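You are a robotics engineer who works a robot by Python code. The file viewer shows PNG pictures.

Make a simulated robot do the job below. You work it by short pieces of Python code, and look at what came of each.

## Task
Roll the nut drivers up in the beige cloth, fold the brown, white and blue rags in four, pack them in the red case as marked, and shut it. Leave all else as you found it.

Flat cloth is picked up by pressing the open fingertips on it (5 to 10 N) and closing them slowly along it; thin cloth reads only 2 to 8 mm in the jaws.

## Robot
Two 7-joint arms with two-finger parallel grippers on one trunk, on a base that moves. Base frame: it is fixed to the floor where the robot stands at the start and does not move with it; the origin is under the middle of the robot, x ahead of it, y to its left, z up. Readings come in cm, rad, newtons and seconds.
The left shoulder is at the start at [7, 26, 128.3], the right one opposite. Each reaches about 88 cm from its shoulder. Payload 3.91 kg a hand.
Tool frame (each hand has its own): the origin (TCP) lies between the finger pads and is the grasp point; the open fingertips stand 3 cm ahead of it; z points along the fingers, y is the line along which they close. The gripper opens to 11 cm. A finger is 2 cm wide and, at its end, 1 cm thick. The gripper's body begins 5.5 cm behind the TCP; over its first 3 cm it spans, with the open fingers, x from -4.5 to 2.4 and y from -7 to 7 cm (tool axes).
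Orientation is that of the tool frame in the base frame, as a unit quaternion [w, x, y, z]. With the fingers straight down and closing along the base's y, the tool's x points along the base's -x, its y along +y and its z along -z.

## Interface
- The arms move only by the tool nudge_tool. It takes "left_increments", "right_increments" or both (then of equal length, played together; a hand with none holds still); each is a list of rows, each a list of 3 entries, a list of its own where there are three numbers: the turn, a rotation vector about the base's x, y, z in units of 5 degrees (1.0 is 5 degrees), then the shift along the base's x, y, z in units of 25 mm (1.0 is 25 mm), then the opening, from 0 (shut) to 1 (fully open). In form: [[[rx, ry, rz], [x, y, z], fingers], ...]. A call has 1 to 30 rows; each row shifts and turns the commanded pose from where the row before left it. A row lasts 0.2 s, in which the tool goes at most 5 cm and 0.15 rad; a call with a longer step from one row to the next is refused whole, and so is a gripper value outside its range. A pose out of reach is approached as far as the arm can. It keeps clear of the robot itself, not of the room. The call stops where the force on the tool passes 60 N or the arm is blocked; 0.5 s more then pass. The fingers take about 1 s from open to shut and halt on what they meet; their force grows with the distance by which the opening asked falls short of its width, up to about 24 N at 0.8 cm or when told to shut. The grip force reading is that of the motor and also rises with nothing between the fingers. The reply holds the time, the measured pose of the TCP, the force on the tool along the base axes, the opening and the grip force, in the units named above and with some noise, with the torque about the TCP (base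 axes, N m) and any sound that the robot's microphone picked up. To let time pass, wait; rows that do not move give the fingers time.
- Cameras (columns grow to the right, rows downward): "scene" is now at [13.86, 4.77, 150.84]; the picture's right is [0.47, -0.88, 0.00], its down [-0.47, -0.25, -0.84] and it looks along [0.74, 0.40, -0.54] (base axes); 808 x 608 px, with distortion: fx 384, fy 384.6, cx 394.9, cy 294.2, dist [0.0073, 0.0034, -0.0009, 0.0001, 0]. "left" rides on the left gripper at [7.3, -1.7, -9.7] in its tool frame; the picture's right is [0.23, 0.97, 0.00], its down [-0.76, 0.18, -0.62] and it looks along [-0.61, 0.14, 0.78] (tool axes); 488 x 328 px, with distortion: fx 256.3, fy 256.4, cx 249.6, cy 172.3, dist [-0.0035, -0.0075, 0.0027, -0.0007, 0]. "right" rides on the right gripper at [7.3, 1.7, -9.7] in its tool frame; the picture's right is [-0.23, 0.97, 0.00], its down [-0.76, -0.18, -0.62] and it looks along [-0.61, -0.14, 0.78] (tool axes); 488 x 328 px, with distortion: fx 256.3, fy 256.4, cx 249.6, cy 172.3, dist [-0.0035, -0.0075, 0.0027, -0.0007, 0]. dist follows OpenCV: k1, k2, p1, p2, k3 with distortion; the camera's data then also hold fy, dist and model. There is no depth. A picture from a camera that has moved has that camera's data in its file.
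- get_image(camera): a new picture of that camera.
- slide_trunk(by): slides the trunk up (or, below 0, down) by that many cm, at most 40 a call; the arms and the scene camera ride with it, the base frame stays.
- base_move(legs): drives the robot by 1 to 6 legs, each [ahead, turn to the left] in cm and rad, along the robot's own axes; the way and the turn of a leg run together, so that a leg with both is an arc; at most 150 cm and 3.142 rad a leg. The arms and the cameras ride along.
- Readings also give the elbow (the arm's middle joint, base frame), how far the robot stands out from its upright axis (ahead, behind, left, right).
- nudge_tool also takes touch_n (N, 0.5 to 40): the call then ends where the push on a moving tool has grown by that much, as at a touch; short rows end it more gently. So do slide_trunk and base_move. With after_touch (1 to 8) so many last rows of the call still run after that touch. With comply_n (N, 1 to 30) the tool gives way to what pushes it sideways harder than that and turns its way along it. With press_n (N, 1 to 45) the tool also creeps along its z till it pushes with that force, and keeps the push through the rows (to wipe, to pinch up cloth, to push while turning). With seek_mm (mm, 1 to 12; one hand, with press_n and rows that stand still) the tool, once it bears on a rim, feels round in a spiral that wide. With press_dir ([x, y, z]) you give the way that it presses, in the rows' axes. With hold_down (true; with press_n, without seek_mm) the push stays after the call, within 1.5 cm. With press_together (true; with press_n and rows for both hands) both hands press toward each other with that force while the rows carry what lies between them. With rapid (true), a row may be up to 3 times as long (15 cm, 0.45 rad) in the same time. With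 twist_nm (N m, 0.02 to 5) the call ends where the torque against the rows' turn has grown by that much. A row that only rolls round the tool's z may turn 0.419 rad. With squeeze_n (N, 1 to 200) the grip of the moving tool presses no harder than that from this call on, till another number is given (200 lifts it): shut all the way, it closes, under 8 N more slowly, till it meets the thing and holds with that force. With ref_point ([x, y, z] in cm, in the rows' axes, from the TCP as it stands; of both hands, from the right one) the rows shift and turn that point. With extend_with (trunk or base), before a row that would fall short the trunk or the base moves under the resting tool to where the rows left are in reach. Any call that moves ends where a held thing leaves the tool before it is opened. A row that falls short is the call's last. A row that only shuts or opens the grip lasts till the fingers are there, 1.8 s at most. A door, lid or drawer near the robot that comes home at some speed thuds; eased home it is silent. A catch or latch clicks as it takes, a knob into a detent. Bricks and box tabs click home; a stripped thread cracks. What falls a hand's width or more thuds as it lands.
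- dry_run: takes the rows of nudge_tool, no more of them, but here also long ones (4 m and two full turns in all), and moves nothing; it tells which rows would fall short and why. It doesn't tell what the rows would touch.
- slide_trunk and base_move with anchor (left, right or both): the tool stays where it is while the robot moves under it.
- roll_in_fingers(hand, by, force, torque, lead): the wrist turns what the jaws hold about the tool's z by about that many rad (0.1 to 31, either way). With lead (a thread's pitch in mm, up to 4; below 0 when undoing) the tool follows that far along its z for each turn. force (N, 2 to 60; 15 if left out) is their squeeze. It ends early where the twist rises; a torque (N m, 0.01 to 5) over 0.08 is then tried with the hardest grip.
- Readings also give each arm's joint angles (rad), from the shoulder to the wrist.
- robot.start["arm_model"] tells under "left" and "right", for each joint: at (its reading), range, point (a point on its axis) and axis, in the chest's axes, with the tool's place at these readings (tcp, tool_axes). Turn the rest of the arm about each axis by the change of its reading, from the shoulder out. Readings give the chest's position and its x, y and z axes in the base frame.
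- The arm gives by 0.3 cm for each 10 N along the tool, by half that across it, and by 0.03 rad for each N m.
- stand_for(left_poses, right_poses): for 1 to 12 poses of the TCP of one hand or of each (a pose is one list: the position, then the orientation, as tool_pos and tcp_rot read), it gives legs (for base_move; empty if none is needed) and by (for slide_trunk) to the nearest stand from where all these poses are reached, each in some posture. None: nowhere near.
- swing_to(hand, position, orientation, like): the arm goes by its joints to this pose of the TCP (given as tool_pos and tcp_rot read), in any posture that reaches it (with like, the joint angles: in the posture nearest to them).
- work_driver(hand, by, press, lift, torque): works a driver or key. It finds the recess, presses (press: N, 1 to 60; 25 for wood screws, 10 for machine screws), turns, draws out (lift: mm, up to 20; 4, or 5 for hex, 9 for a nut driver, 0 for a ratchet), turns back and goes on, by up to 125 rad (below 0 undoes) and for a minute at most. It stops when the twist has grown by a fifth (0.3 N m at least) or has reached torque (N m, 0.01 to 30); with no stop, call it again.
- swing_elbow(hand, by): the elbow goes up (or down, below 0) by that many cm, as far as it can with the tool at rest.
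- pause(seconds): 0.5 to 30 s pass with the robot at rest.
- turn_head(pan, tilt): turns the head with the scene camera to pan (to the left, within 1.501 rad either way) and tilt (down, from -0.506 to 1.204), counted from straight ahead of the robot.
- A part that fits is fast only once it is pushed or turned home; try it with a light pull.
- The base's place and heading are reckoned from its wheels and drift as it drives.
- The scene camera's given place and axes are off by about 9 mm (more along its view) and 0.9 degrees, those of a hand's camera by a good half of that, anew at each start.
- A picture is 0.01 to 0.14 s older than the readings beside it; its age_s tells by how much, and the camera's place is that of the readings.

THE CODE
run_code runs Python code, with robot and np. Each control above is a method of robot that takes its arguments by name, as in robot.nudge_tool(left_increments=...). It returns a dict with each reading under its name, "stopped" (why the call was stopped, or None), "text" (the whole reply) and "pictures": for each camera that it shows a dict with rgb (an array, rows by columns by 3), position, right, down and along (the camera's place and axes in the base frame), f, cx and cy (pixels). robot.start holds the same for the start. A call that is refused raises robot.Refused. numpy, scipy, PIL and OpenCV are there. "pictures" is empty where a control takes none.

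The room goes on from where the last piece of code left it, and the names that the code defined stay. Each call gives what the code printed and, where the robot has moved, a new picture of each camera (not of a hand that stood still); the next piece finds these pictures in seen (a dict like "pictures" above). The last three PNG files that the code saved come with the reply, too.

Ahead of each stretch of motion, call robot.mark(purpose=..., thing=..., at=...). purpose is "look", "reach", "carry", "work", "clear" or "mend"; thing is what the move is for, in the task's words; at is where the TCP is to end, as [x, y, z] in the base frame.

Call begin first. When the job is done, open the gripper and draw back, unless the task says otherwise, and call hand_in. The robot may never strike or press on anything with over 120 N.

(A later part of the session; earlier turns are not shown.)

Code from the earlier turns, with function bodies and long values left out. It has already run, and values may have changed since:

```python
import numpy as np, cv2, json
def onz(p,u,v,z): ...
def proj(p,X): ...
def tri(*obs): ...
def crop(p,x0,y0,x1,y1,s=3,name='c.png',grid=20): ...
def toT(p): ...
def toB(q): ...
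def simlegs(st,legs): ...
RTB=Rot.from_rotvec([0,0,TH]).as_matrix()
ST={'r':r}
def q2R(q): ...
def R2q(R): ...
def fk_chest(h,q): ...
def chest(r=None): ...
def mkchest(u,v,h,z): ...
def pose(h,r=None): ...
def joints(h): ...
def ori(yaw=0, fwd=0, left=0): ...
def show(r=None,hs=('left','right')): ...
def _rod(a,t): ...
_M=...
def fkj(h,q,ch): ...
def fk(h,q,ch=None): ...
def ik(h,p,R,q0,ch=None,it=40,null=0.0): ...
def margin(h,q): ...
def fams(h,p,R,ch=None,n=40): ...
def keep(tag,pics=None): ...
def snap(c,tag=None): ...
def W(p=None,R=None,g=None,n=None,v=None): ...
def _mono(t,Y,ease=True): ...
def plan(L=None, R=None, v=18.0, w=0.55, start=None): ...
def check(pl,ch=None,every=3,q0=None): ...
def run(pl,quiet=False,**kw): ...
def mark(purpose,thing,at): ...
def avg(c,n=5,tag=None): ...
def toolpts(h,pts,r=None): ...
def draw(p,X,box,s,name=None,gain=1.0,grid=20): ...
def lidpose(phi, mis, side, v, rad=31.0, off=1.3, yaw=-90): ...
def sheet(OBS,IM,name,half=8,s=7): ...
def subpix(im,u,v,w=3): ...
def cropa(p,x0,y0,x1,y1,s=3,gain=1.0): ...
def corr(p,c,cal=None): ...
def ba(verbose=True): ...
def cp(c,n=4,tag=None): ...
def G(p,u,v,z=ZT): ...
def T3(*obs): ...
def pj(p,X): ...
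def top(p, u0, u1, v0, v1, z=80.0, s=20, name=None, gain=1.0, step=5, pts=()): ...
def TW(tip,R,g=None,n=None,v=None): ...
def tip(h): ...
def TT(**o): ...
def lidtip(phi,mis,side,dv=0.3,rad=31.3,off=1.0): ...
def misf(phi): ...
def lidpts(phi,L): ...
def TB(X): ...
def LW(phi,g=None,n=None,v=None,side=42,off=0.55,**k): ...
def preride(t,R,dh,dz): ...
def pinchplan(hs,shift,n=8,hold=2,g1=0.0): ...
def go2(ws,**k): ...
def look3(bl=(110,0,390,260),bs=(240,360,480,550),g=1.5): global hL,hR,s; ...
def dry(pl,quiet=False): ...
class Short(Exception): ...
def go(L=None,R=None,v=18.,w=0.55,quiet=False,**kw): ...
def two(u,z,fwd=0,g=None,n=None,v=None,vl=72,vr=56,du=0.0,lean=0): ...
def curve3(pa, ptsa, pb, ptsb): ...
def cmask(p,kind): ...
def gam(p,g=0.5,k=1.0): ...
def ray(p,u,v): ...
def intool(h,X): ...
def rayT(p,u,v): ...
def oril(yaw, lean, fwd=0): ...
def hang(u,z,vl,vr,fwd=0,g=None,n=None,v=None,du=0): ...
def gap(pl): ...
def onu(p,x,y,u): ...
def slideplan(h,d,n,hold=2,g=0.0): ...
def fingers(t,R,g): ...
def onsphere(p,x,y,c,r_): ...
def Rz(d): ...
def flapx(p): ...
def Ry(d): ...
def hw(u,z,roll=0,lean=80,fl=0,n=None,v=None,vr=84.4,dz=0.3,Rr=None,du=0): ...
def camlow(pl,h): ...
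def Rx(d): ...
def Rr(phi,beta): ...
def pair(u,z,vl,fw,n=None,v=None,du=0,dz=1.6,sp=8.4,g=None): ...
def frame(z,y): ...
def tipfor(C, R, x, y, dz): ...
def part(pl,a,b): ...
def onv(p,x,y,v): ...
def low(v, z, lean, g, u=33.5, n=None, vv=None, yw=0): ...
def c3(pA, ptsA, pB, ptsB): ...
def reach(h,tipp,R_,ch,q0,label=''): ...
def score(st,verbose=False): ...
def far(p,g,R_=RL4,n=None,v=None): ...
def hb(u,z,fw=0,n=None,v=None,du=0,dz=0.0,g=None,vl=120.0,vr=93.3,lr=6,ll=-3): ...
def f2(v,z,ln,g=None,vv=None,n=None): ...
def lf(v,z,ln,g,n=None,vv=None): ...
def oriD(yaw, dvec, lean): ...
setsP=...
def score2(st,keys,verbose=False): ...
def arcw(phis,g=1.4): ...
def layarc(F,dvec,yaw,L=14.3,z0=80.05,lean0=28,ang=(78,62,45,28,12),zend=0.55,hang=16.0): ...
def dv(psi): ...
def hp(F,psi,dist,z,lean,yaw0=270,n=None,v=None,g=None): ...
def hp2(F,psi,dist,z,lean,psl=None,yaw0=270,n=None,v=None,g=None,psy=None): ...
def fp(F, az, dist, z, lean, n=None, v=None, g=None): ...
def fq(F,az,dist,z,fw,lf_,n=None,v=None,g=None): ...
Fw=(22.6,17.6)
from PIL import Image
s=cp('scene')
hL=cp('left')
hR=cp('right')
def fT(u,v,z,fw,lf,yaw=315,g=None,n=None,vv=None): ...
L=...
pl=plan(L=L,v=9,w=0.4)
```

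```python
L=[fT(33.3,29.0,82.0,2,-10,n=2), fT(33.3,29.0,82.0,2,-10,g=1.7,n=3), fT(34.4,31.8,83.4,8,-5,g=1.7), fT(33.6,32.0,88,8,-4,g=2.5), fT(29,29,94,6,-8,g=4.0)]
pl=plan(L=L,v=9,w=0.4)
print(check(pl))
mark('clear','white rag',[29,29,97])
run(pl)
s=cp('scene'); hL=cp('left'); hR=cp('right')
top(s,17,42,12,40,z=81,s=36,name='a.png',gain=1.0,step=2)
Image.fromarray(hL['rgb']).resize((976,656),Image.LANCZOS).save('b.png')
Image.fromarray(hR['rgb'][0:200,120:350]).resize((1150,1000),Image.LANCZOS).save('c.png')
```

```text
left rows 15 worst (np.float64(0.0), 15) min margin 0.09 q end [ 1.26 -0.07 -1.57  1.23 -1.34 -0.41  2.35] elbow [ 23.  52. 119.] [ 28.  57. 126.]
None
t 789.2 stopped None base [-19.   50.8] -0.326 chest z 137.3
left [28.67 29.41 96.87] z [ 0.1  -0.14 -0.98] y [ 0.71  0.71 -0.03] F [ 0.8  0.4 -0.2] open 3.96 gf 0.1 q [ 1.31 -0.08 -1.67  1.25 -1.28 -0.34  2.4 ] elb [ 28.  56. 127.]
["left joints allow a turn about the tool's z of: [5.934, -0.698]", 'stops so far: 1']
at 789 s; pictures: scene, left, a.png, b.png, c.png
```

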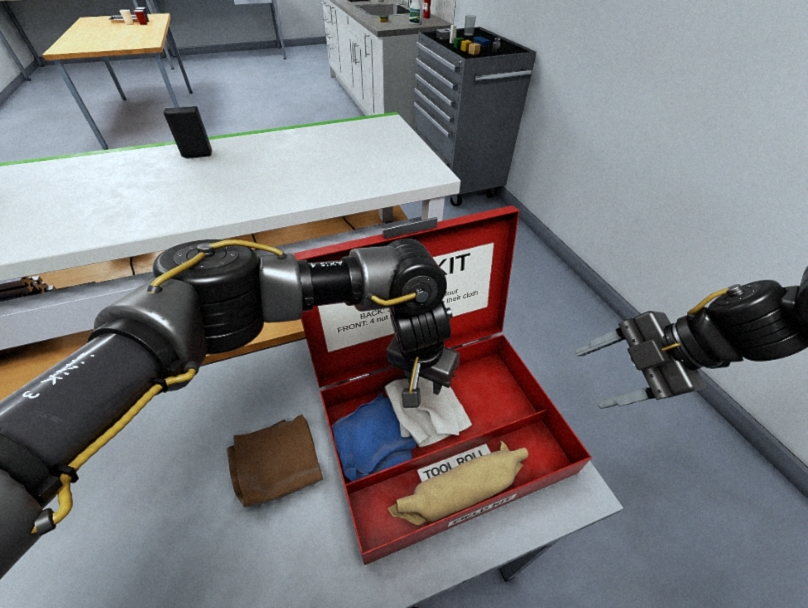

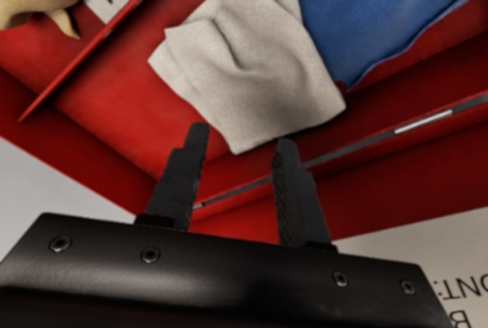

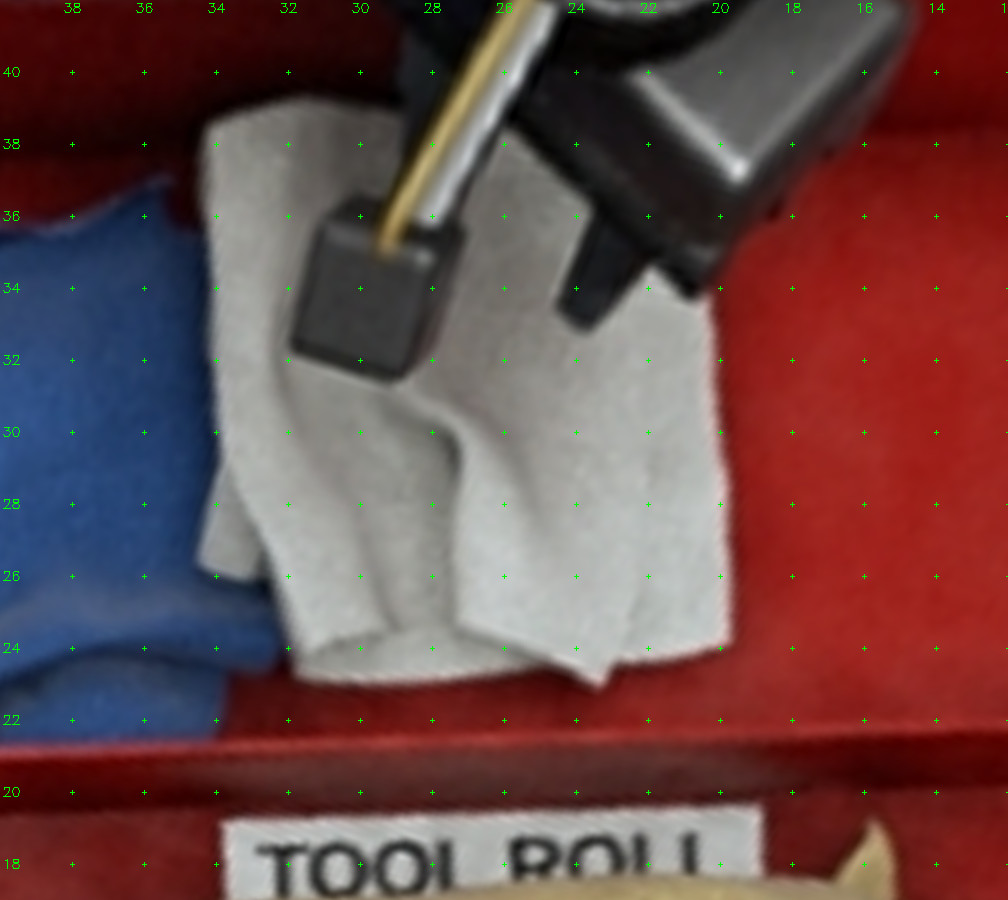

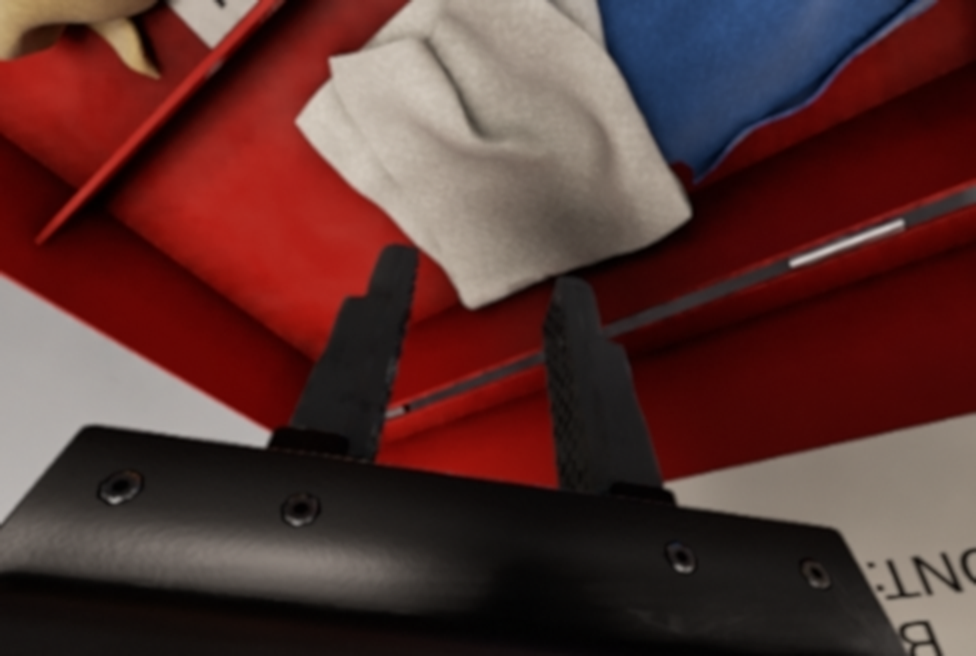

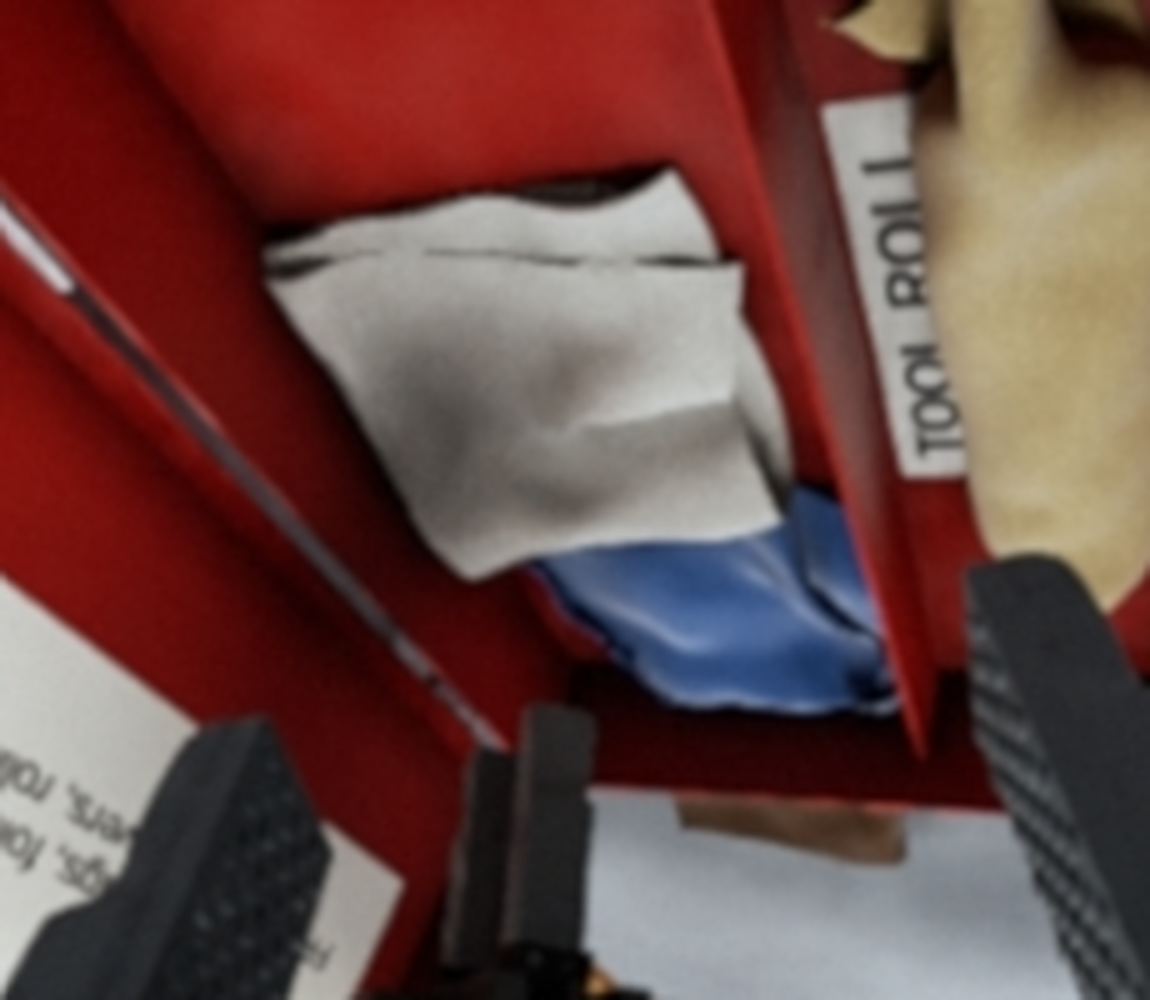

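```python
draw(s,[],(380,370,490,460),10,'a.png',1.0,10)
draw(hR,[],(160,20,300,130),8,'b.png',1.1,10)
draw(hL,[],(130,0,360,170),5,'c.png',1.0,20)
```

```text
at 789 s; pictures: a.png, b.png, c.png
```

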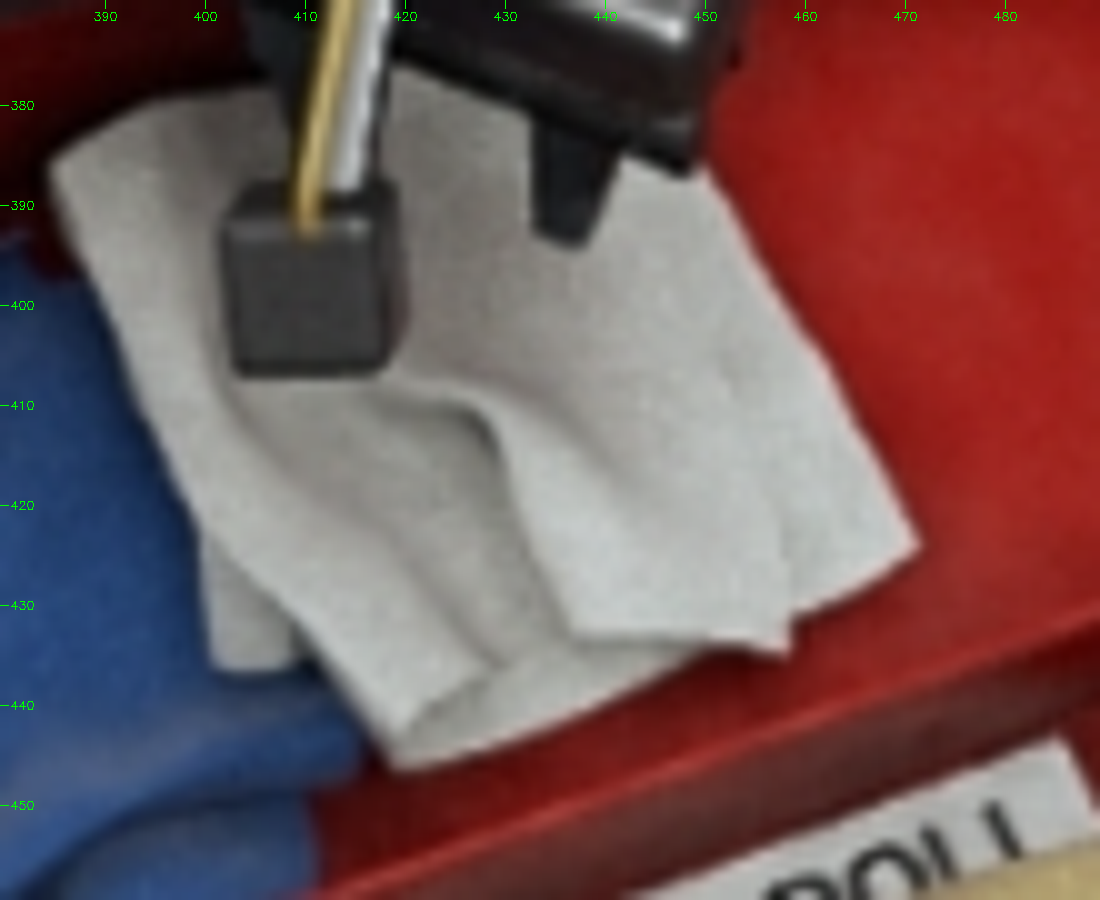

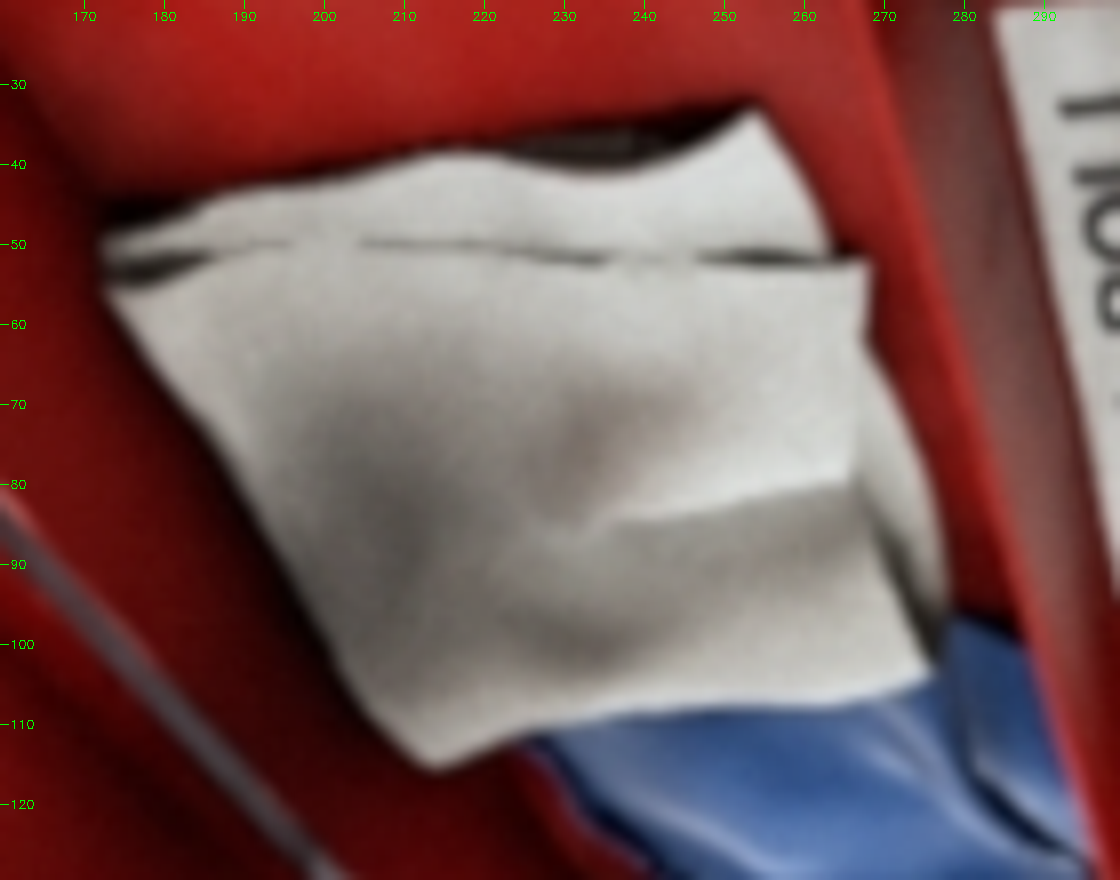

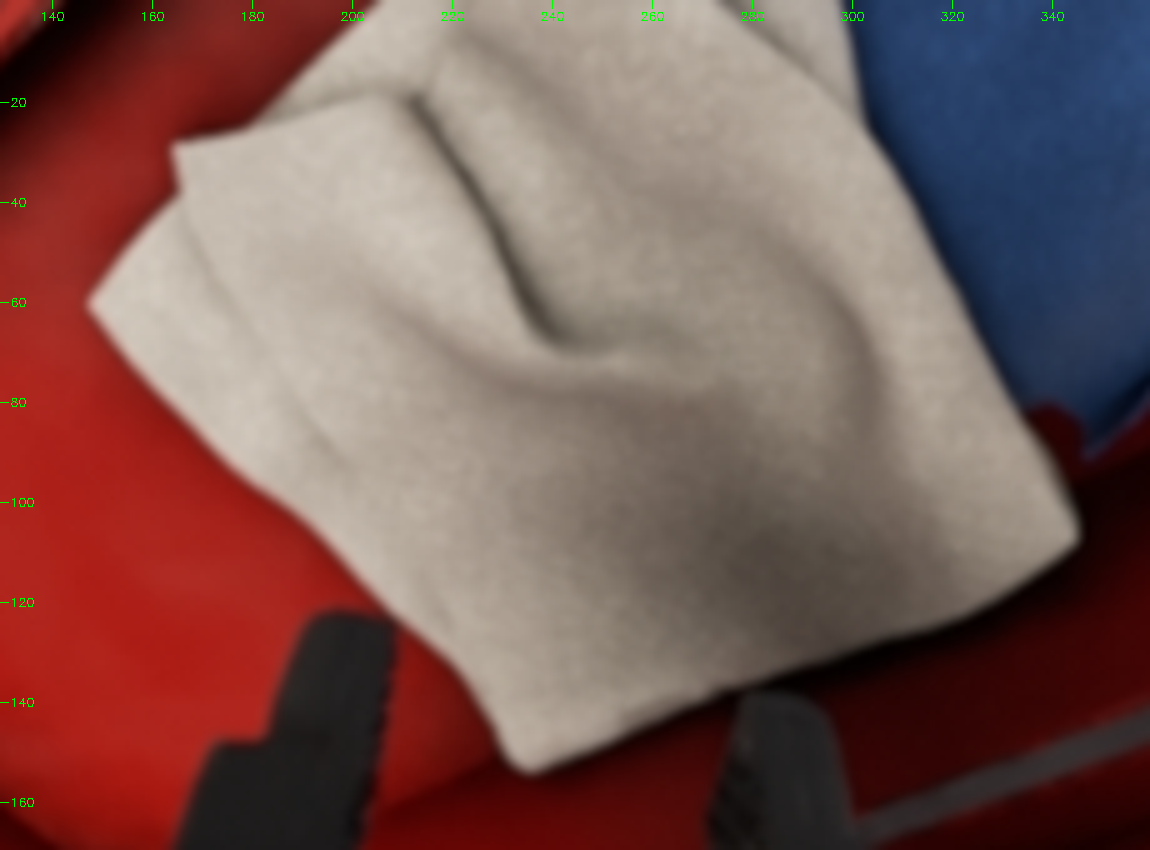

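```python
print('top free',T3((s,458.3,435),(hR,268,52),(hL,164.5,29)))
print('low free',T3((s,471.3,424),(hR,254,33.5),(hL,147,60.5)))
print('ridge near',T3((s,437,433),(hR,266,79.5),(hL,209,19)))
print('ridge far',T3((s,428,410),(hR,236,85),(hL,238,69)))
print('crease wing top',T3((s,419,443),(hR,276,104.5)))
print('apex',T3((s,384.5,386.5),(hR,213.5,116),(hL,345.5,107)))
print('spine wing',T3((hR,172.5,55),(hL,234,154)))
```

```text
top free (array([23.02, 23.21, 80.84]), [0.08, 0.09, 0.16])
low free (array([24.19, 19.69, 81.05]), [0.08, 0.1, 0.14])
ridge near (array([24.25, 27.59, 82.13]), [0.03, 0.19, 0.21])
ridge far (array([29.01, 27.58, 83.07]), [0.09, 0.13, 0.13])
crease wing top (array([22.89, 32.07, 83.75]), [0.08, 0.08])
apex (array([36.32, 34.73, 84.59]), [0.12, 0.01, 0.13])
spine wing (array([37.77, 20.82, 82.55]), [0.01, 0.01])
at 789 s; pictures: none, as the robot has not moved
```

```python
L=[fT(27.2,29.5,84.5,0,-8,yaw=275,g=3.2), fT(27.2,29.3,81.3,0,-10,yaw=272,g=3.2,vv=6), fT(27.4,22.3,81.2,0,-14,yaw=272,g=3.2,vv=6), fT(27.2,21.0,84,0,-15,yaw=272,g=3.2), fT(26,27,96,0,-12,yaw=265,g=4.5)]
pl=plan(L=L,v=12,w=0.55)
print(check(pl))
print(dry(pl))
```

```text
left rows 24 worst (np.float64(0.0), 24) min margin 0.06 q end [ 1.3  -0.07 -1.59  1.3  -1.28 -0.28  1.55] elbow [ 19.  49. 119.] [ 28.  56. 127.]
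None
DRY(x1): ['every row is in reach']
True
at 789 s; pictures: scene
```

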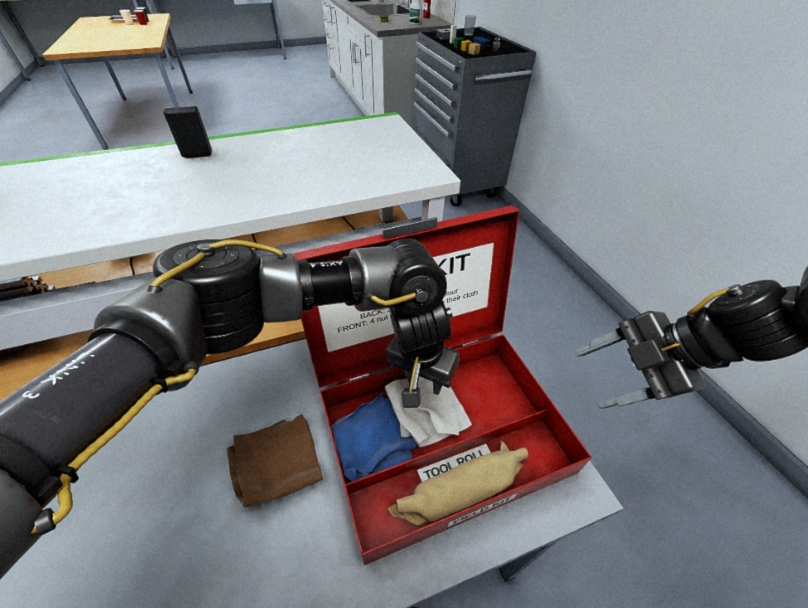

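```python
for k in ['brownRpk','brownRpk2','brownRlay','lid']:
    h,Ps=setsP[k]; print(k,h,[(lb,np.round(t_,1).tolist(),np.round(R_[:,2],2).tolist(),np.round(R_[:,1],2).tolist()) for lb,t_,R_ in Ps])
print(ST['r'].keys())
print([l for l in ST['r']['text'].split('\n') if 'stands out' in l or 'chest' in l])
```

```text
brownRpk right [('pk', [26.0, 62.0, 80.3], [0.0, 0.0, -1.0], [-0.71, 0.71, 0.0]), ('up', [33, 55, 104], [0.06, -0.06, -1.0], [-0.7, 0.7, -0.09])]
brownRpk2 right [('pk', [26.0, 62.0, 80.3], [0.0, 0.0, -1.0], [0.71, -0.71, 0.0]), ('up', [33, 55, 104], [0.06, -0.06, -1.0], [0.7, -0.7, 0.09])]
brownRlay right [('st', [37, 20, 96], [0.35, 0.35, -0.87], [-0.61, -0.61, -0.5]), ('end', [25.3, 8.5, 80.4], [0.0, 0.0, -1.0], [-0.71, -0.71, 0.0])]
lid right [('c', [7.6, 25.9, 88.2], [0.72, 0.69, -0.05], [-0.07, -0.0, -1.0]), ('30', [12.3, 26.1, 103.9], [0.61, 0.69, -0.4], [-0.53, -0.02, -0.85]), ('65', [26.6, 26.6, 116.1], [0.29, 0.68, -0.68], [-0.91, -0.03, -0.42]), ('o', [44.8, 27.2, 118.1], [0.04, 0.67, -0.74], [-1.0, -0.03, -0.08])]
dict_keys(['stopped', 'text', 'time', 'left_tool_pos', 'left_tcp_rot', 'left_contact_force', 'left_torque', 'left_opening', 'left_finger_force', 'left_joint angles', 'left_elbow', 'right_tool_pos', 'right_tcp_rot', 'right_contact_force', 'right_torque', 'right_opening', 'right_finger_force', 'right_joint angles', 'right_elbow', "left joints allow a turn about the tool's z of", 'trunk travel left (down, up)', 'robot x, y, heading', 'stands out', 'chest position', 'chest axes', 'head pan, tilt', 'stops so far', 'pictures'])
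['stands out: [56.0, 28.0, 32.0, 67.0]', 'chest position: [-1.99, 33.95, 137.3]', 'chest axes: [[0.9968, 0.0795, -0.0002], [-0.0795, 0.9968, 0.0002], [0.0002, -0.0002, 1.0]]']
at 789 s; pictures: none, as the robot has not moved
```

```python
def bestq(h,t_,R_,ch,ns=10,rng=np.random.default_rng(1)):
    rg=_M[h]['rg'];best=(-9,None)
    sd=[joints(h)]+[np.clip(np.array([1.5,0.2,-1.8,1.4,-1.0,0,0])+rng.normal(0,1,7)*np.array([.3,.4,.3,.4,.3,.3,1.6]),rg[:,0]+.05,rg[:,1]-.05) for _ in range(ns)]
    for q0 in sd:
        q,e,er=ik(h,np.array(t_,float)-3*R_[:,2],R_,np.array(q0),ch,it=60,null=0.25)
        m=margin(h,q)-0.05*(e+20*er)
        if m>best[0]: best=(m,q,e+20*er)
    return best
print(_M['right']['rg'].round(2).tolist())
for hd in [0.0,0.15,0.3,0.45]:
  for cz in [131,137.3]:
    ch=mkchest(-19,50.8,hd,cz);o=[]
    for lb,t_,R_ in [('pk-135',[24.6,63.1,80.2],ori(-135)),('pk-315',[24.6,63.1,80.2],ori(-315)),('end-225',[25.5,9.5,82],ori(-225,0,0)),('end-135',[34,9.5,82],ori(-135,0,0)),('lidc',*lidtip(0,misf(0),42)),('lido',*lidtip(99,misf(99),42))]:
        b=bestq('right',t_,R_,ch,ns=3);o.append((lb,round(float(b[0]),2)))
    print(hd,cz,o)
```

```text
[[-1.15, 2.97], [-0.4, 2.57], [-2.57, 2.57], [0.03, 2.51], [-1.47, 1.47], [-2.01, 2.01], [-3.0, 3.0]]
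0.0 131 [('pk-135', 0.04), ('pk-315', 0.04), ('end-225', 0.34), ('end-135', 0.36), ('lidc', 0.58), ('lido', 0.43)]
0.0 137.3 [('pk-135', 0.04), ('pk-315', 0.04), ('end-225', 0.42), ('end-135', 0.44), ('lidc', 0.69), ('lido', 0.45)]
0.15 131 [('pk-135', 0.21), ('pk-315', 0.18), ('end-225', 0.37), ('end-135', 0.37), ('lidc', 0.49), ('lido', 0.38)]
0.15 137.3 [('pk-135', 0.19), ('pk-315', 0.2), ('end-225', 0.49), ('end-135', 0.47), ('lidc', 0.62), ('lido', 0.42)]
0.3 131 [('pk-135', 0.28), ('pk-315', 0.2), ('end-225', 0.49), ('end-135', 0.42), ('lidc', 0.36), ('lido', 0.28)]
0.3 137.3 [('pk-135', 0.29), ('pk-315', 0.21), ('end-225', 0.64), ('end-135', 0.54), ('lidc', 0.46), ('lido', 0.37)]
0.45 131 [('pk-135', 0.3), ('pk-315', 0.21), ('end-225', 0.56), ('end-135', 0.57), ('lidc', 0.23), ('lido', 0.11)]
0.45 137.3 [('pk-135', 0.31), ('pk-315', 0.23), ('end-225', 0.72), ('end-135', 0.7), ('lidc', 0.29), ('lido', 0.28)]
at 789 s; pictures: none, as the robot has not moved
```

```python
L=[fT(27.2,29.5,84.8,0,-8,yaw=275,g=3.2), fT(27.2,29.3,81.35,0,-9,yaw=272,g=3.2,vv=7), fT(27.4,22.3,81.3,0,-14,yaw=272,g=3.2,vv=6), fT(27.2,21.2,84,0,-15,yaw=272,g=3.2), fT(24,33,97,4,-14,yaw=265,g=3.2)]
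pl=plan(L=L,v=13,w=0.55)
check(pl)
mark('work','white rag',[27.4,23,84.2])
run(pl)
s=cp('scene'); hL=cp('left'); hR=cp('right')
draw(s,[],(330,340,500,490),7,'a.png',1.0,10)
draw(hR,[],(160,10,300,130),8,'b.png',1.1,10)
```

```text
left rows 25 worst (np.float64(0.0), 25) min margin 0.07 q end [ 1.36  0.08 -1.7   1.71 -1.24 -0.38  1.8 ] elbow [ 19.  49. 119.] [ 31.  62. 129.]
t 794.6 stopped None base [-19.   50.8] -0.326 chest z 137.34
left [23.88 33.77 99.98] z [ 0.07 -0.25 -0.97] y [ 0.99 -0.07  0.09] F [ 0.8  0.3 -0.2] open 3.17 gf 0.1 q [ 1.42  0.08 -1.79  1.73 -1.15 -0.34  1.84] elb [ 31.  61. 131.]
["left joints allow a turn about the tool's z of: [5.061, -1.222]", 'stops so far: 1']
at 795 s; pictures: scene, left, a.png, b.png
```

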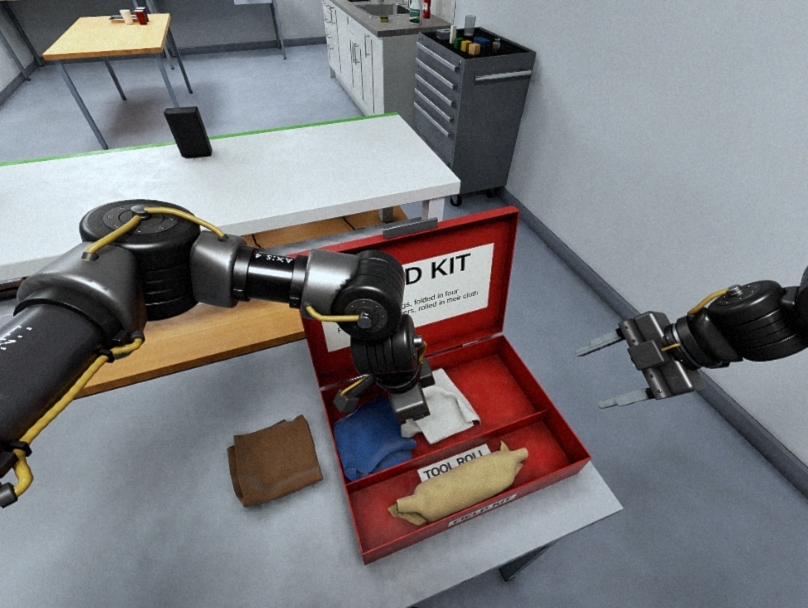

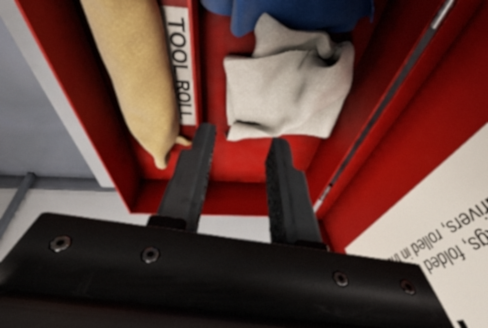

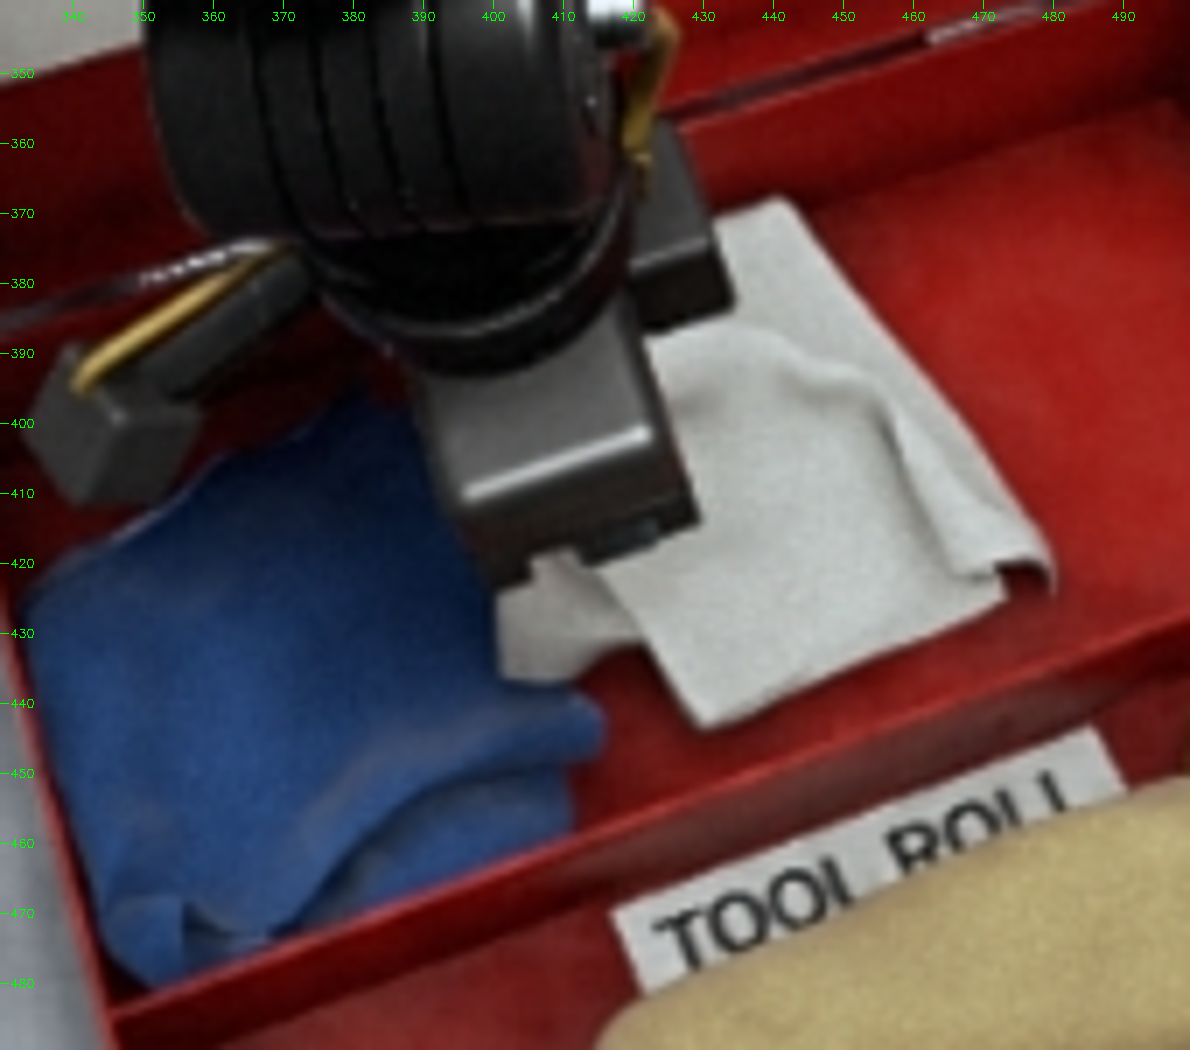

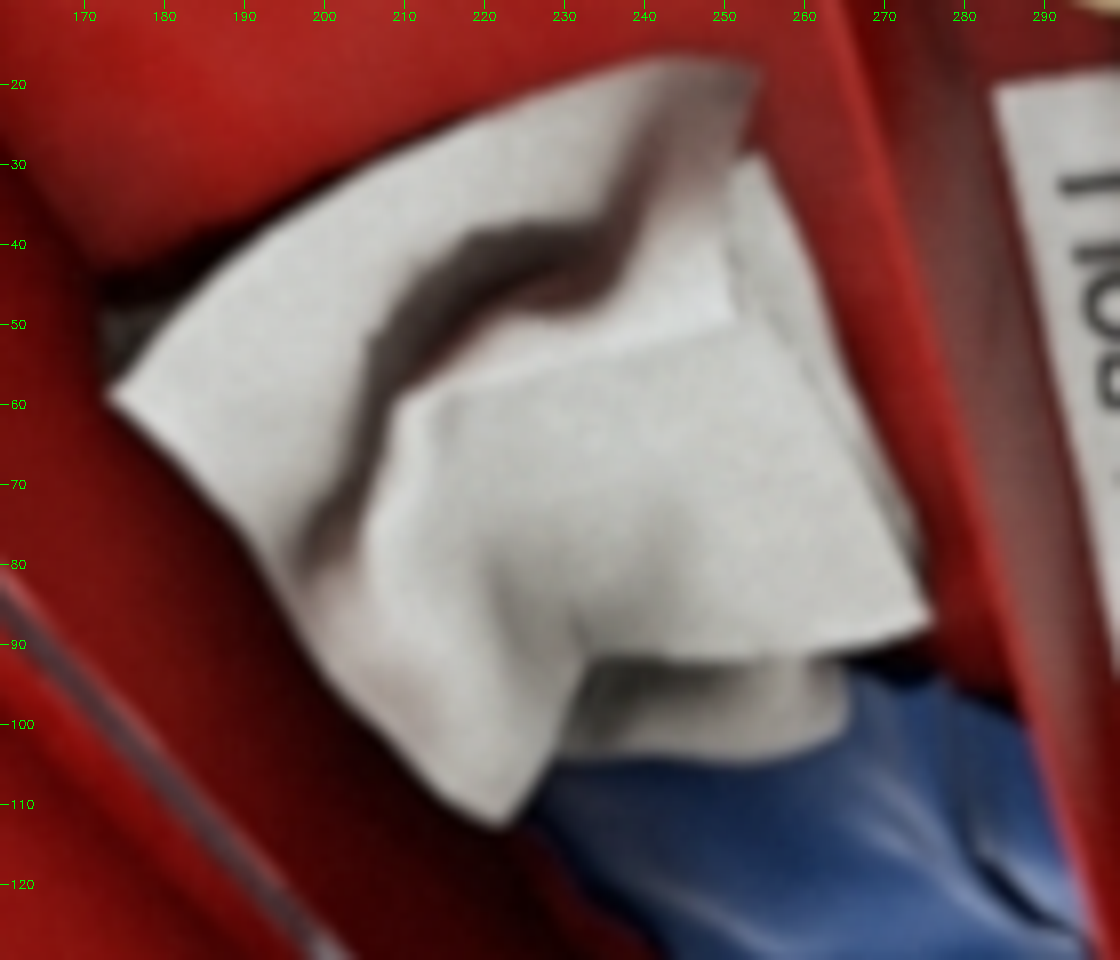

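```python
draw(hL,[],(200,0,380,160),7,'a.png',1.0,10)
top(hL,17,42,12,40,z=81.3,s=36,name='b.png',gain=1.0,step=2)
draw(s,[],(380,360,490,460),10,'c.png',1.0,10)
```

```text
at 795 s; pictures: a.png, b.png, c.png
```

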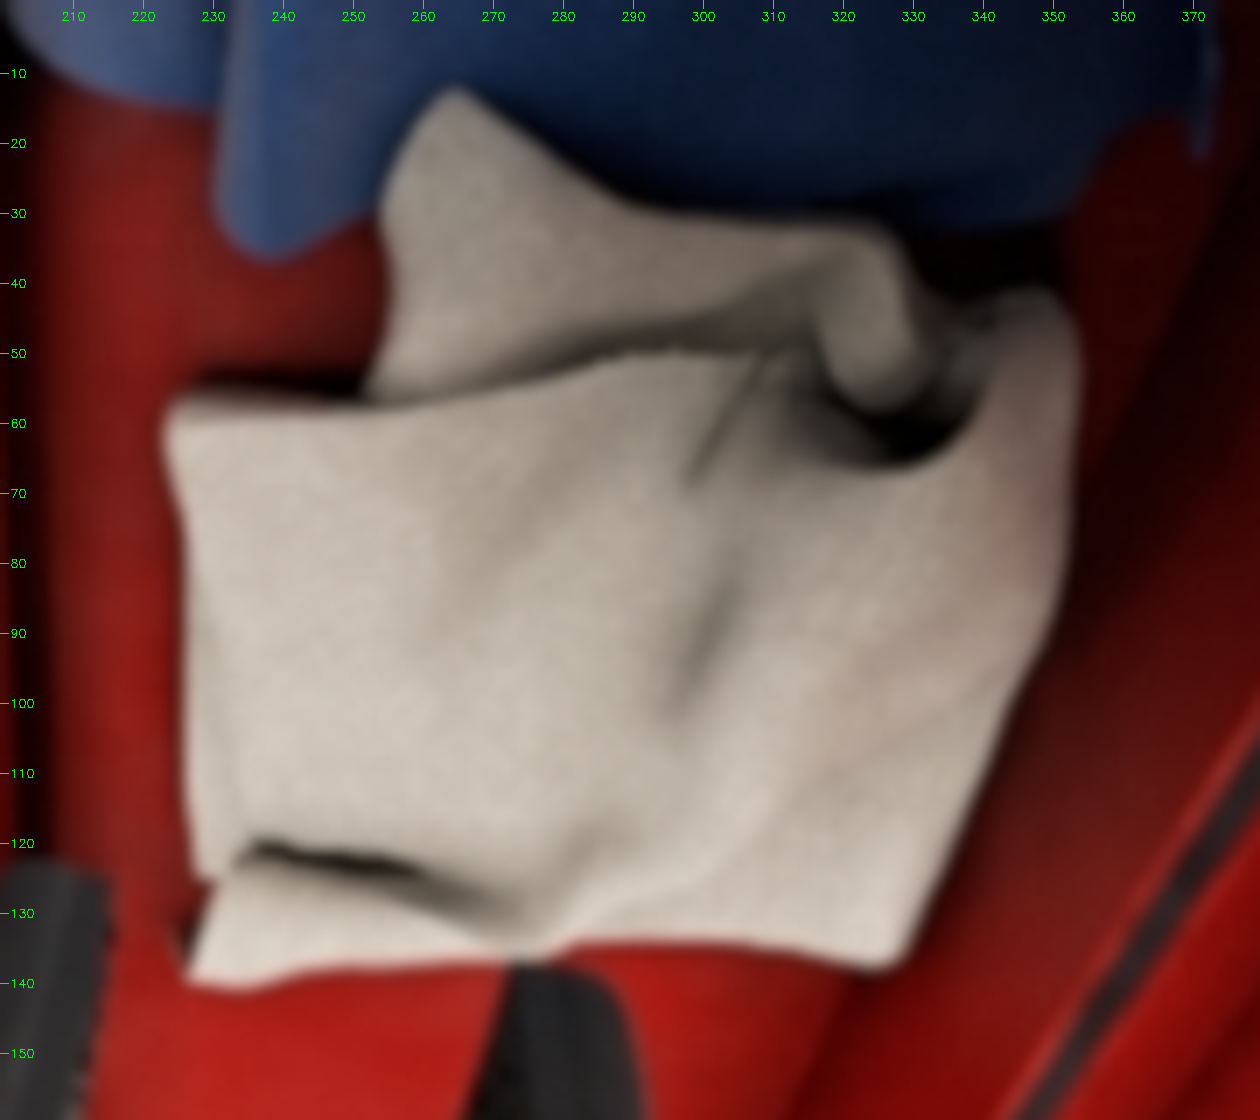

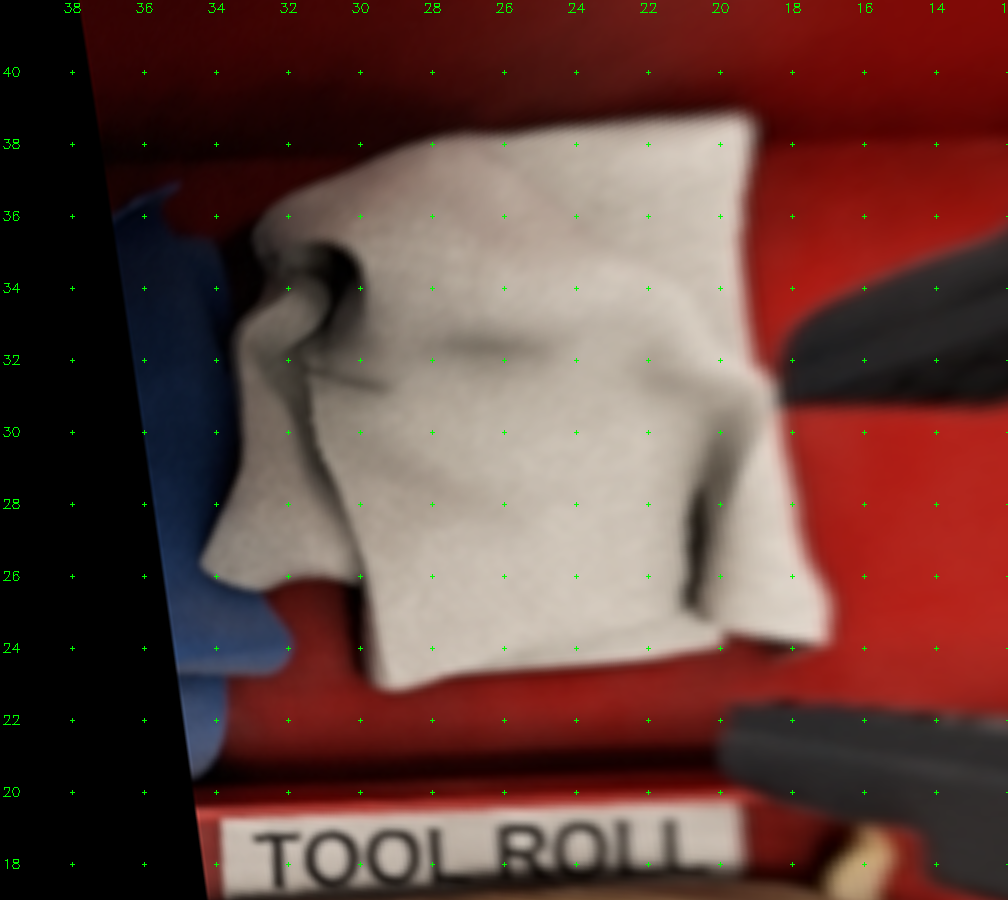

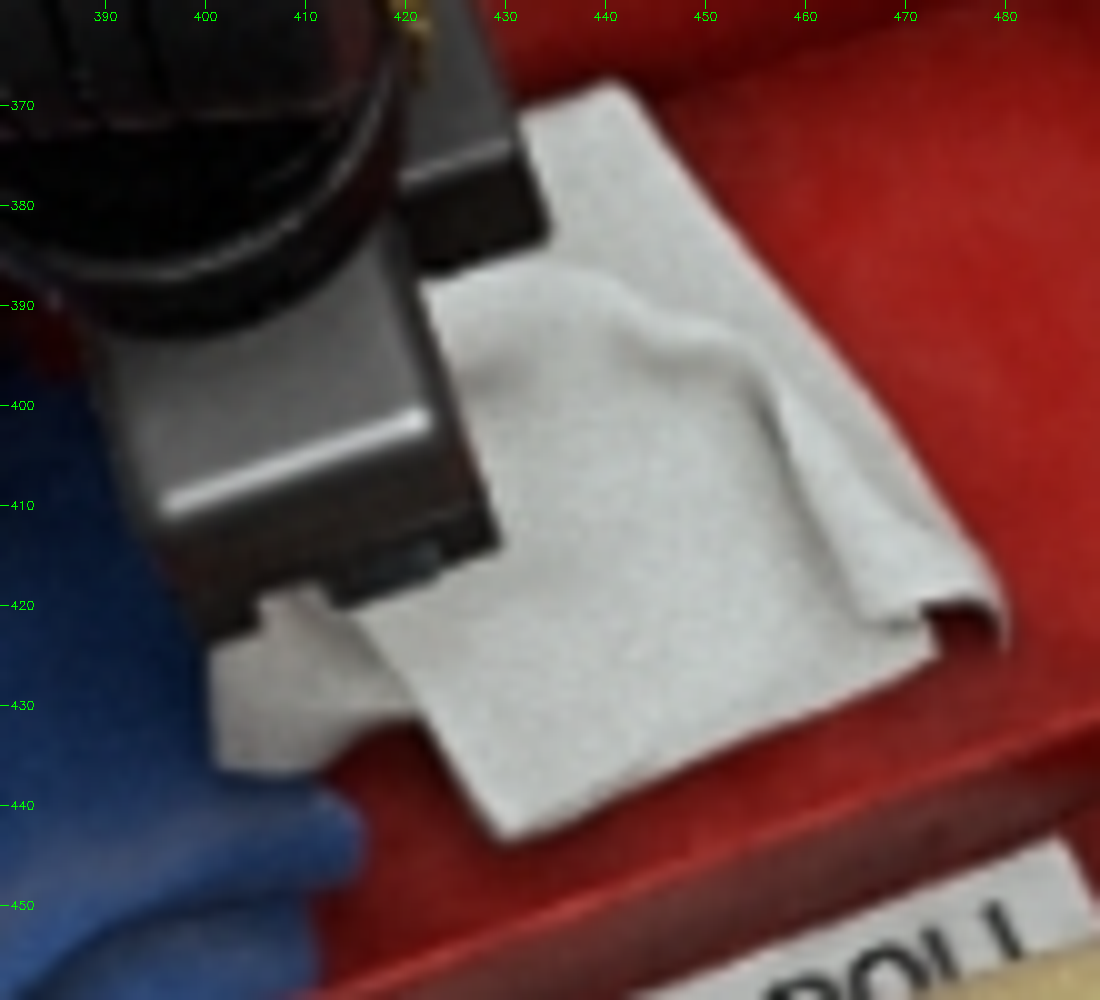

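```python
L=[fT(26.8,24.0,86,0,-13,yaw=272,g=3.0), fT(27.0,23.6,82.0,0,-13,yaw=272,g=3.0,vv=8)]
pl=plan(L=L,v=15,w=0.55)
check(pl)
mark('mend','white rag',[27,27.5,83.6])
run(pl,quiet=True)
g=3.0/11
def rowT(d,g): return [[0,0,0],(RTB@np.array(d,float)/2.5).tolist(),g]
rows=[rowT([0,0,-0.25],g)]*7+[rowT([0,0.9,0.0],g)]*4+[rowT([0,0.2,1.0],g),rowT([0,0.6,3.0],g)]
r=robot.nudge_tool(left_increments=rows,touch_n=1.6,after_touch=6); ST['r']=r
print(r['stopped']); print(r['text'][:500]); show(); print(tip('left'))
s=cp('scene'); hL=cp('left'); hR=cp('right')
draw(s,[],(330,340,500,490),7,'a.png',1.0,10)
draw(hR,[],(160,10,300,130),8,'b.png',1.1,10)
```

```text
left rows 8 worst (np.float64(0.0), 8) min margin 0.14 q end [ 1.08 -0.27 -1.74  0.69 -0.96 -0.2   1.25] elbow [ 21.  51. 120.] [ 31.  61. 131.]
None
time: 800.0
left_tool_pos: [49.04, 31.69, 87.99]
left_tcp_rot: [0.091, 0.535, 0.838, -0.065]
left_contact_force: [0.4, 0.7, 0.1]
left_torque: [-0.1, 0.07, -0.02]
left_opening: 2.86
left_finger_force: 0.1
left_joint angles: [1.194, -0.089, -1.833, 1.1, -0.97, -0.211, 1.497]
left_elbow: [37.8, 56.9, 122.8]
right_tool_pos: [47.14, 5.75, 106.97]
right_tcp_rot: [-0.275, 0.796, -0.528, -0.108]
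right_contact_force: [1.7, 1.8, 1.5]
right_torque: [-0.32, 0.23, 0.1]
right_opening: 7.22
right_finger_force:
t 800.0 stopped None base [-19.   50.8] -0.326 chest z 137.34
left [26.97 28.65 87.99] z [-0.01 -0.22 -0.98] y [ 1.    0.03 -0.01] F [0.6 0.5 0.1] open 2.86 gf 0.1 q [ 1.19 -0.09 -1.83  1.1  -0.97 -0.21  1.5 ] elb [ 27.  56. 123.]
right [ 15.01   5.55 106.97] z [ 0.33  0.46 -0.83] y [-0.94  0.09 -0.32] F [2.3 1.  1.5] open 7.22 gf 0.1 q [ 1.54  1.18 -1.85  1.98 -0.77  0.16  0.47] elb [-15. -14. 136.]
["left joints allow a turn about the tool's z of: [5.061, -2.443]", 'a touch in row 5; it went on from row 8', 'stops so far: 1']
[26.95958975 27.98108774 85.06496291]
at 800 s; pictures: scene, left, a.png, b.png
```

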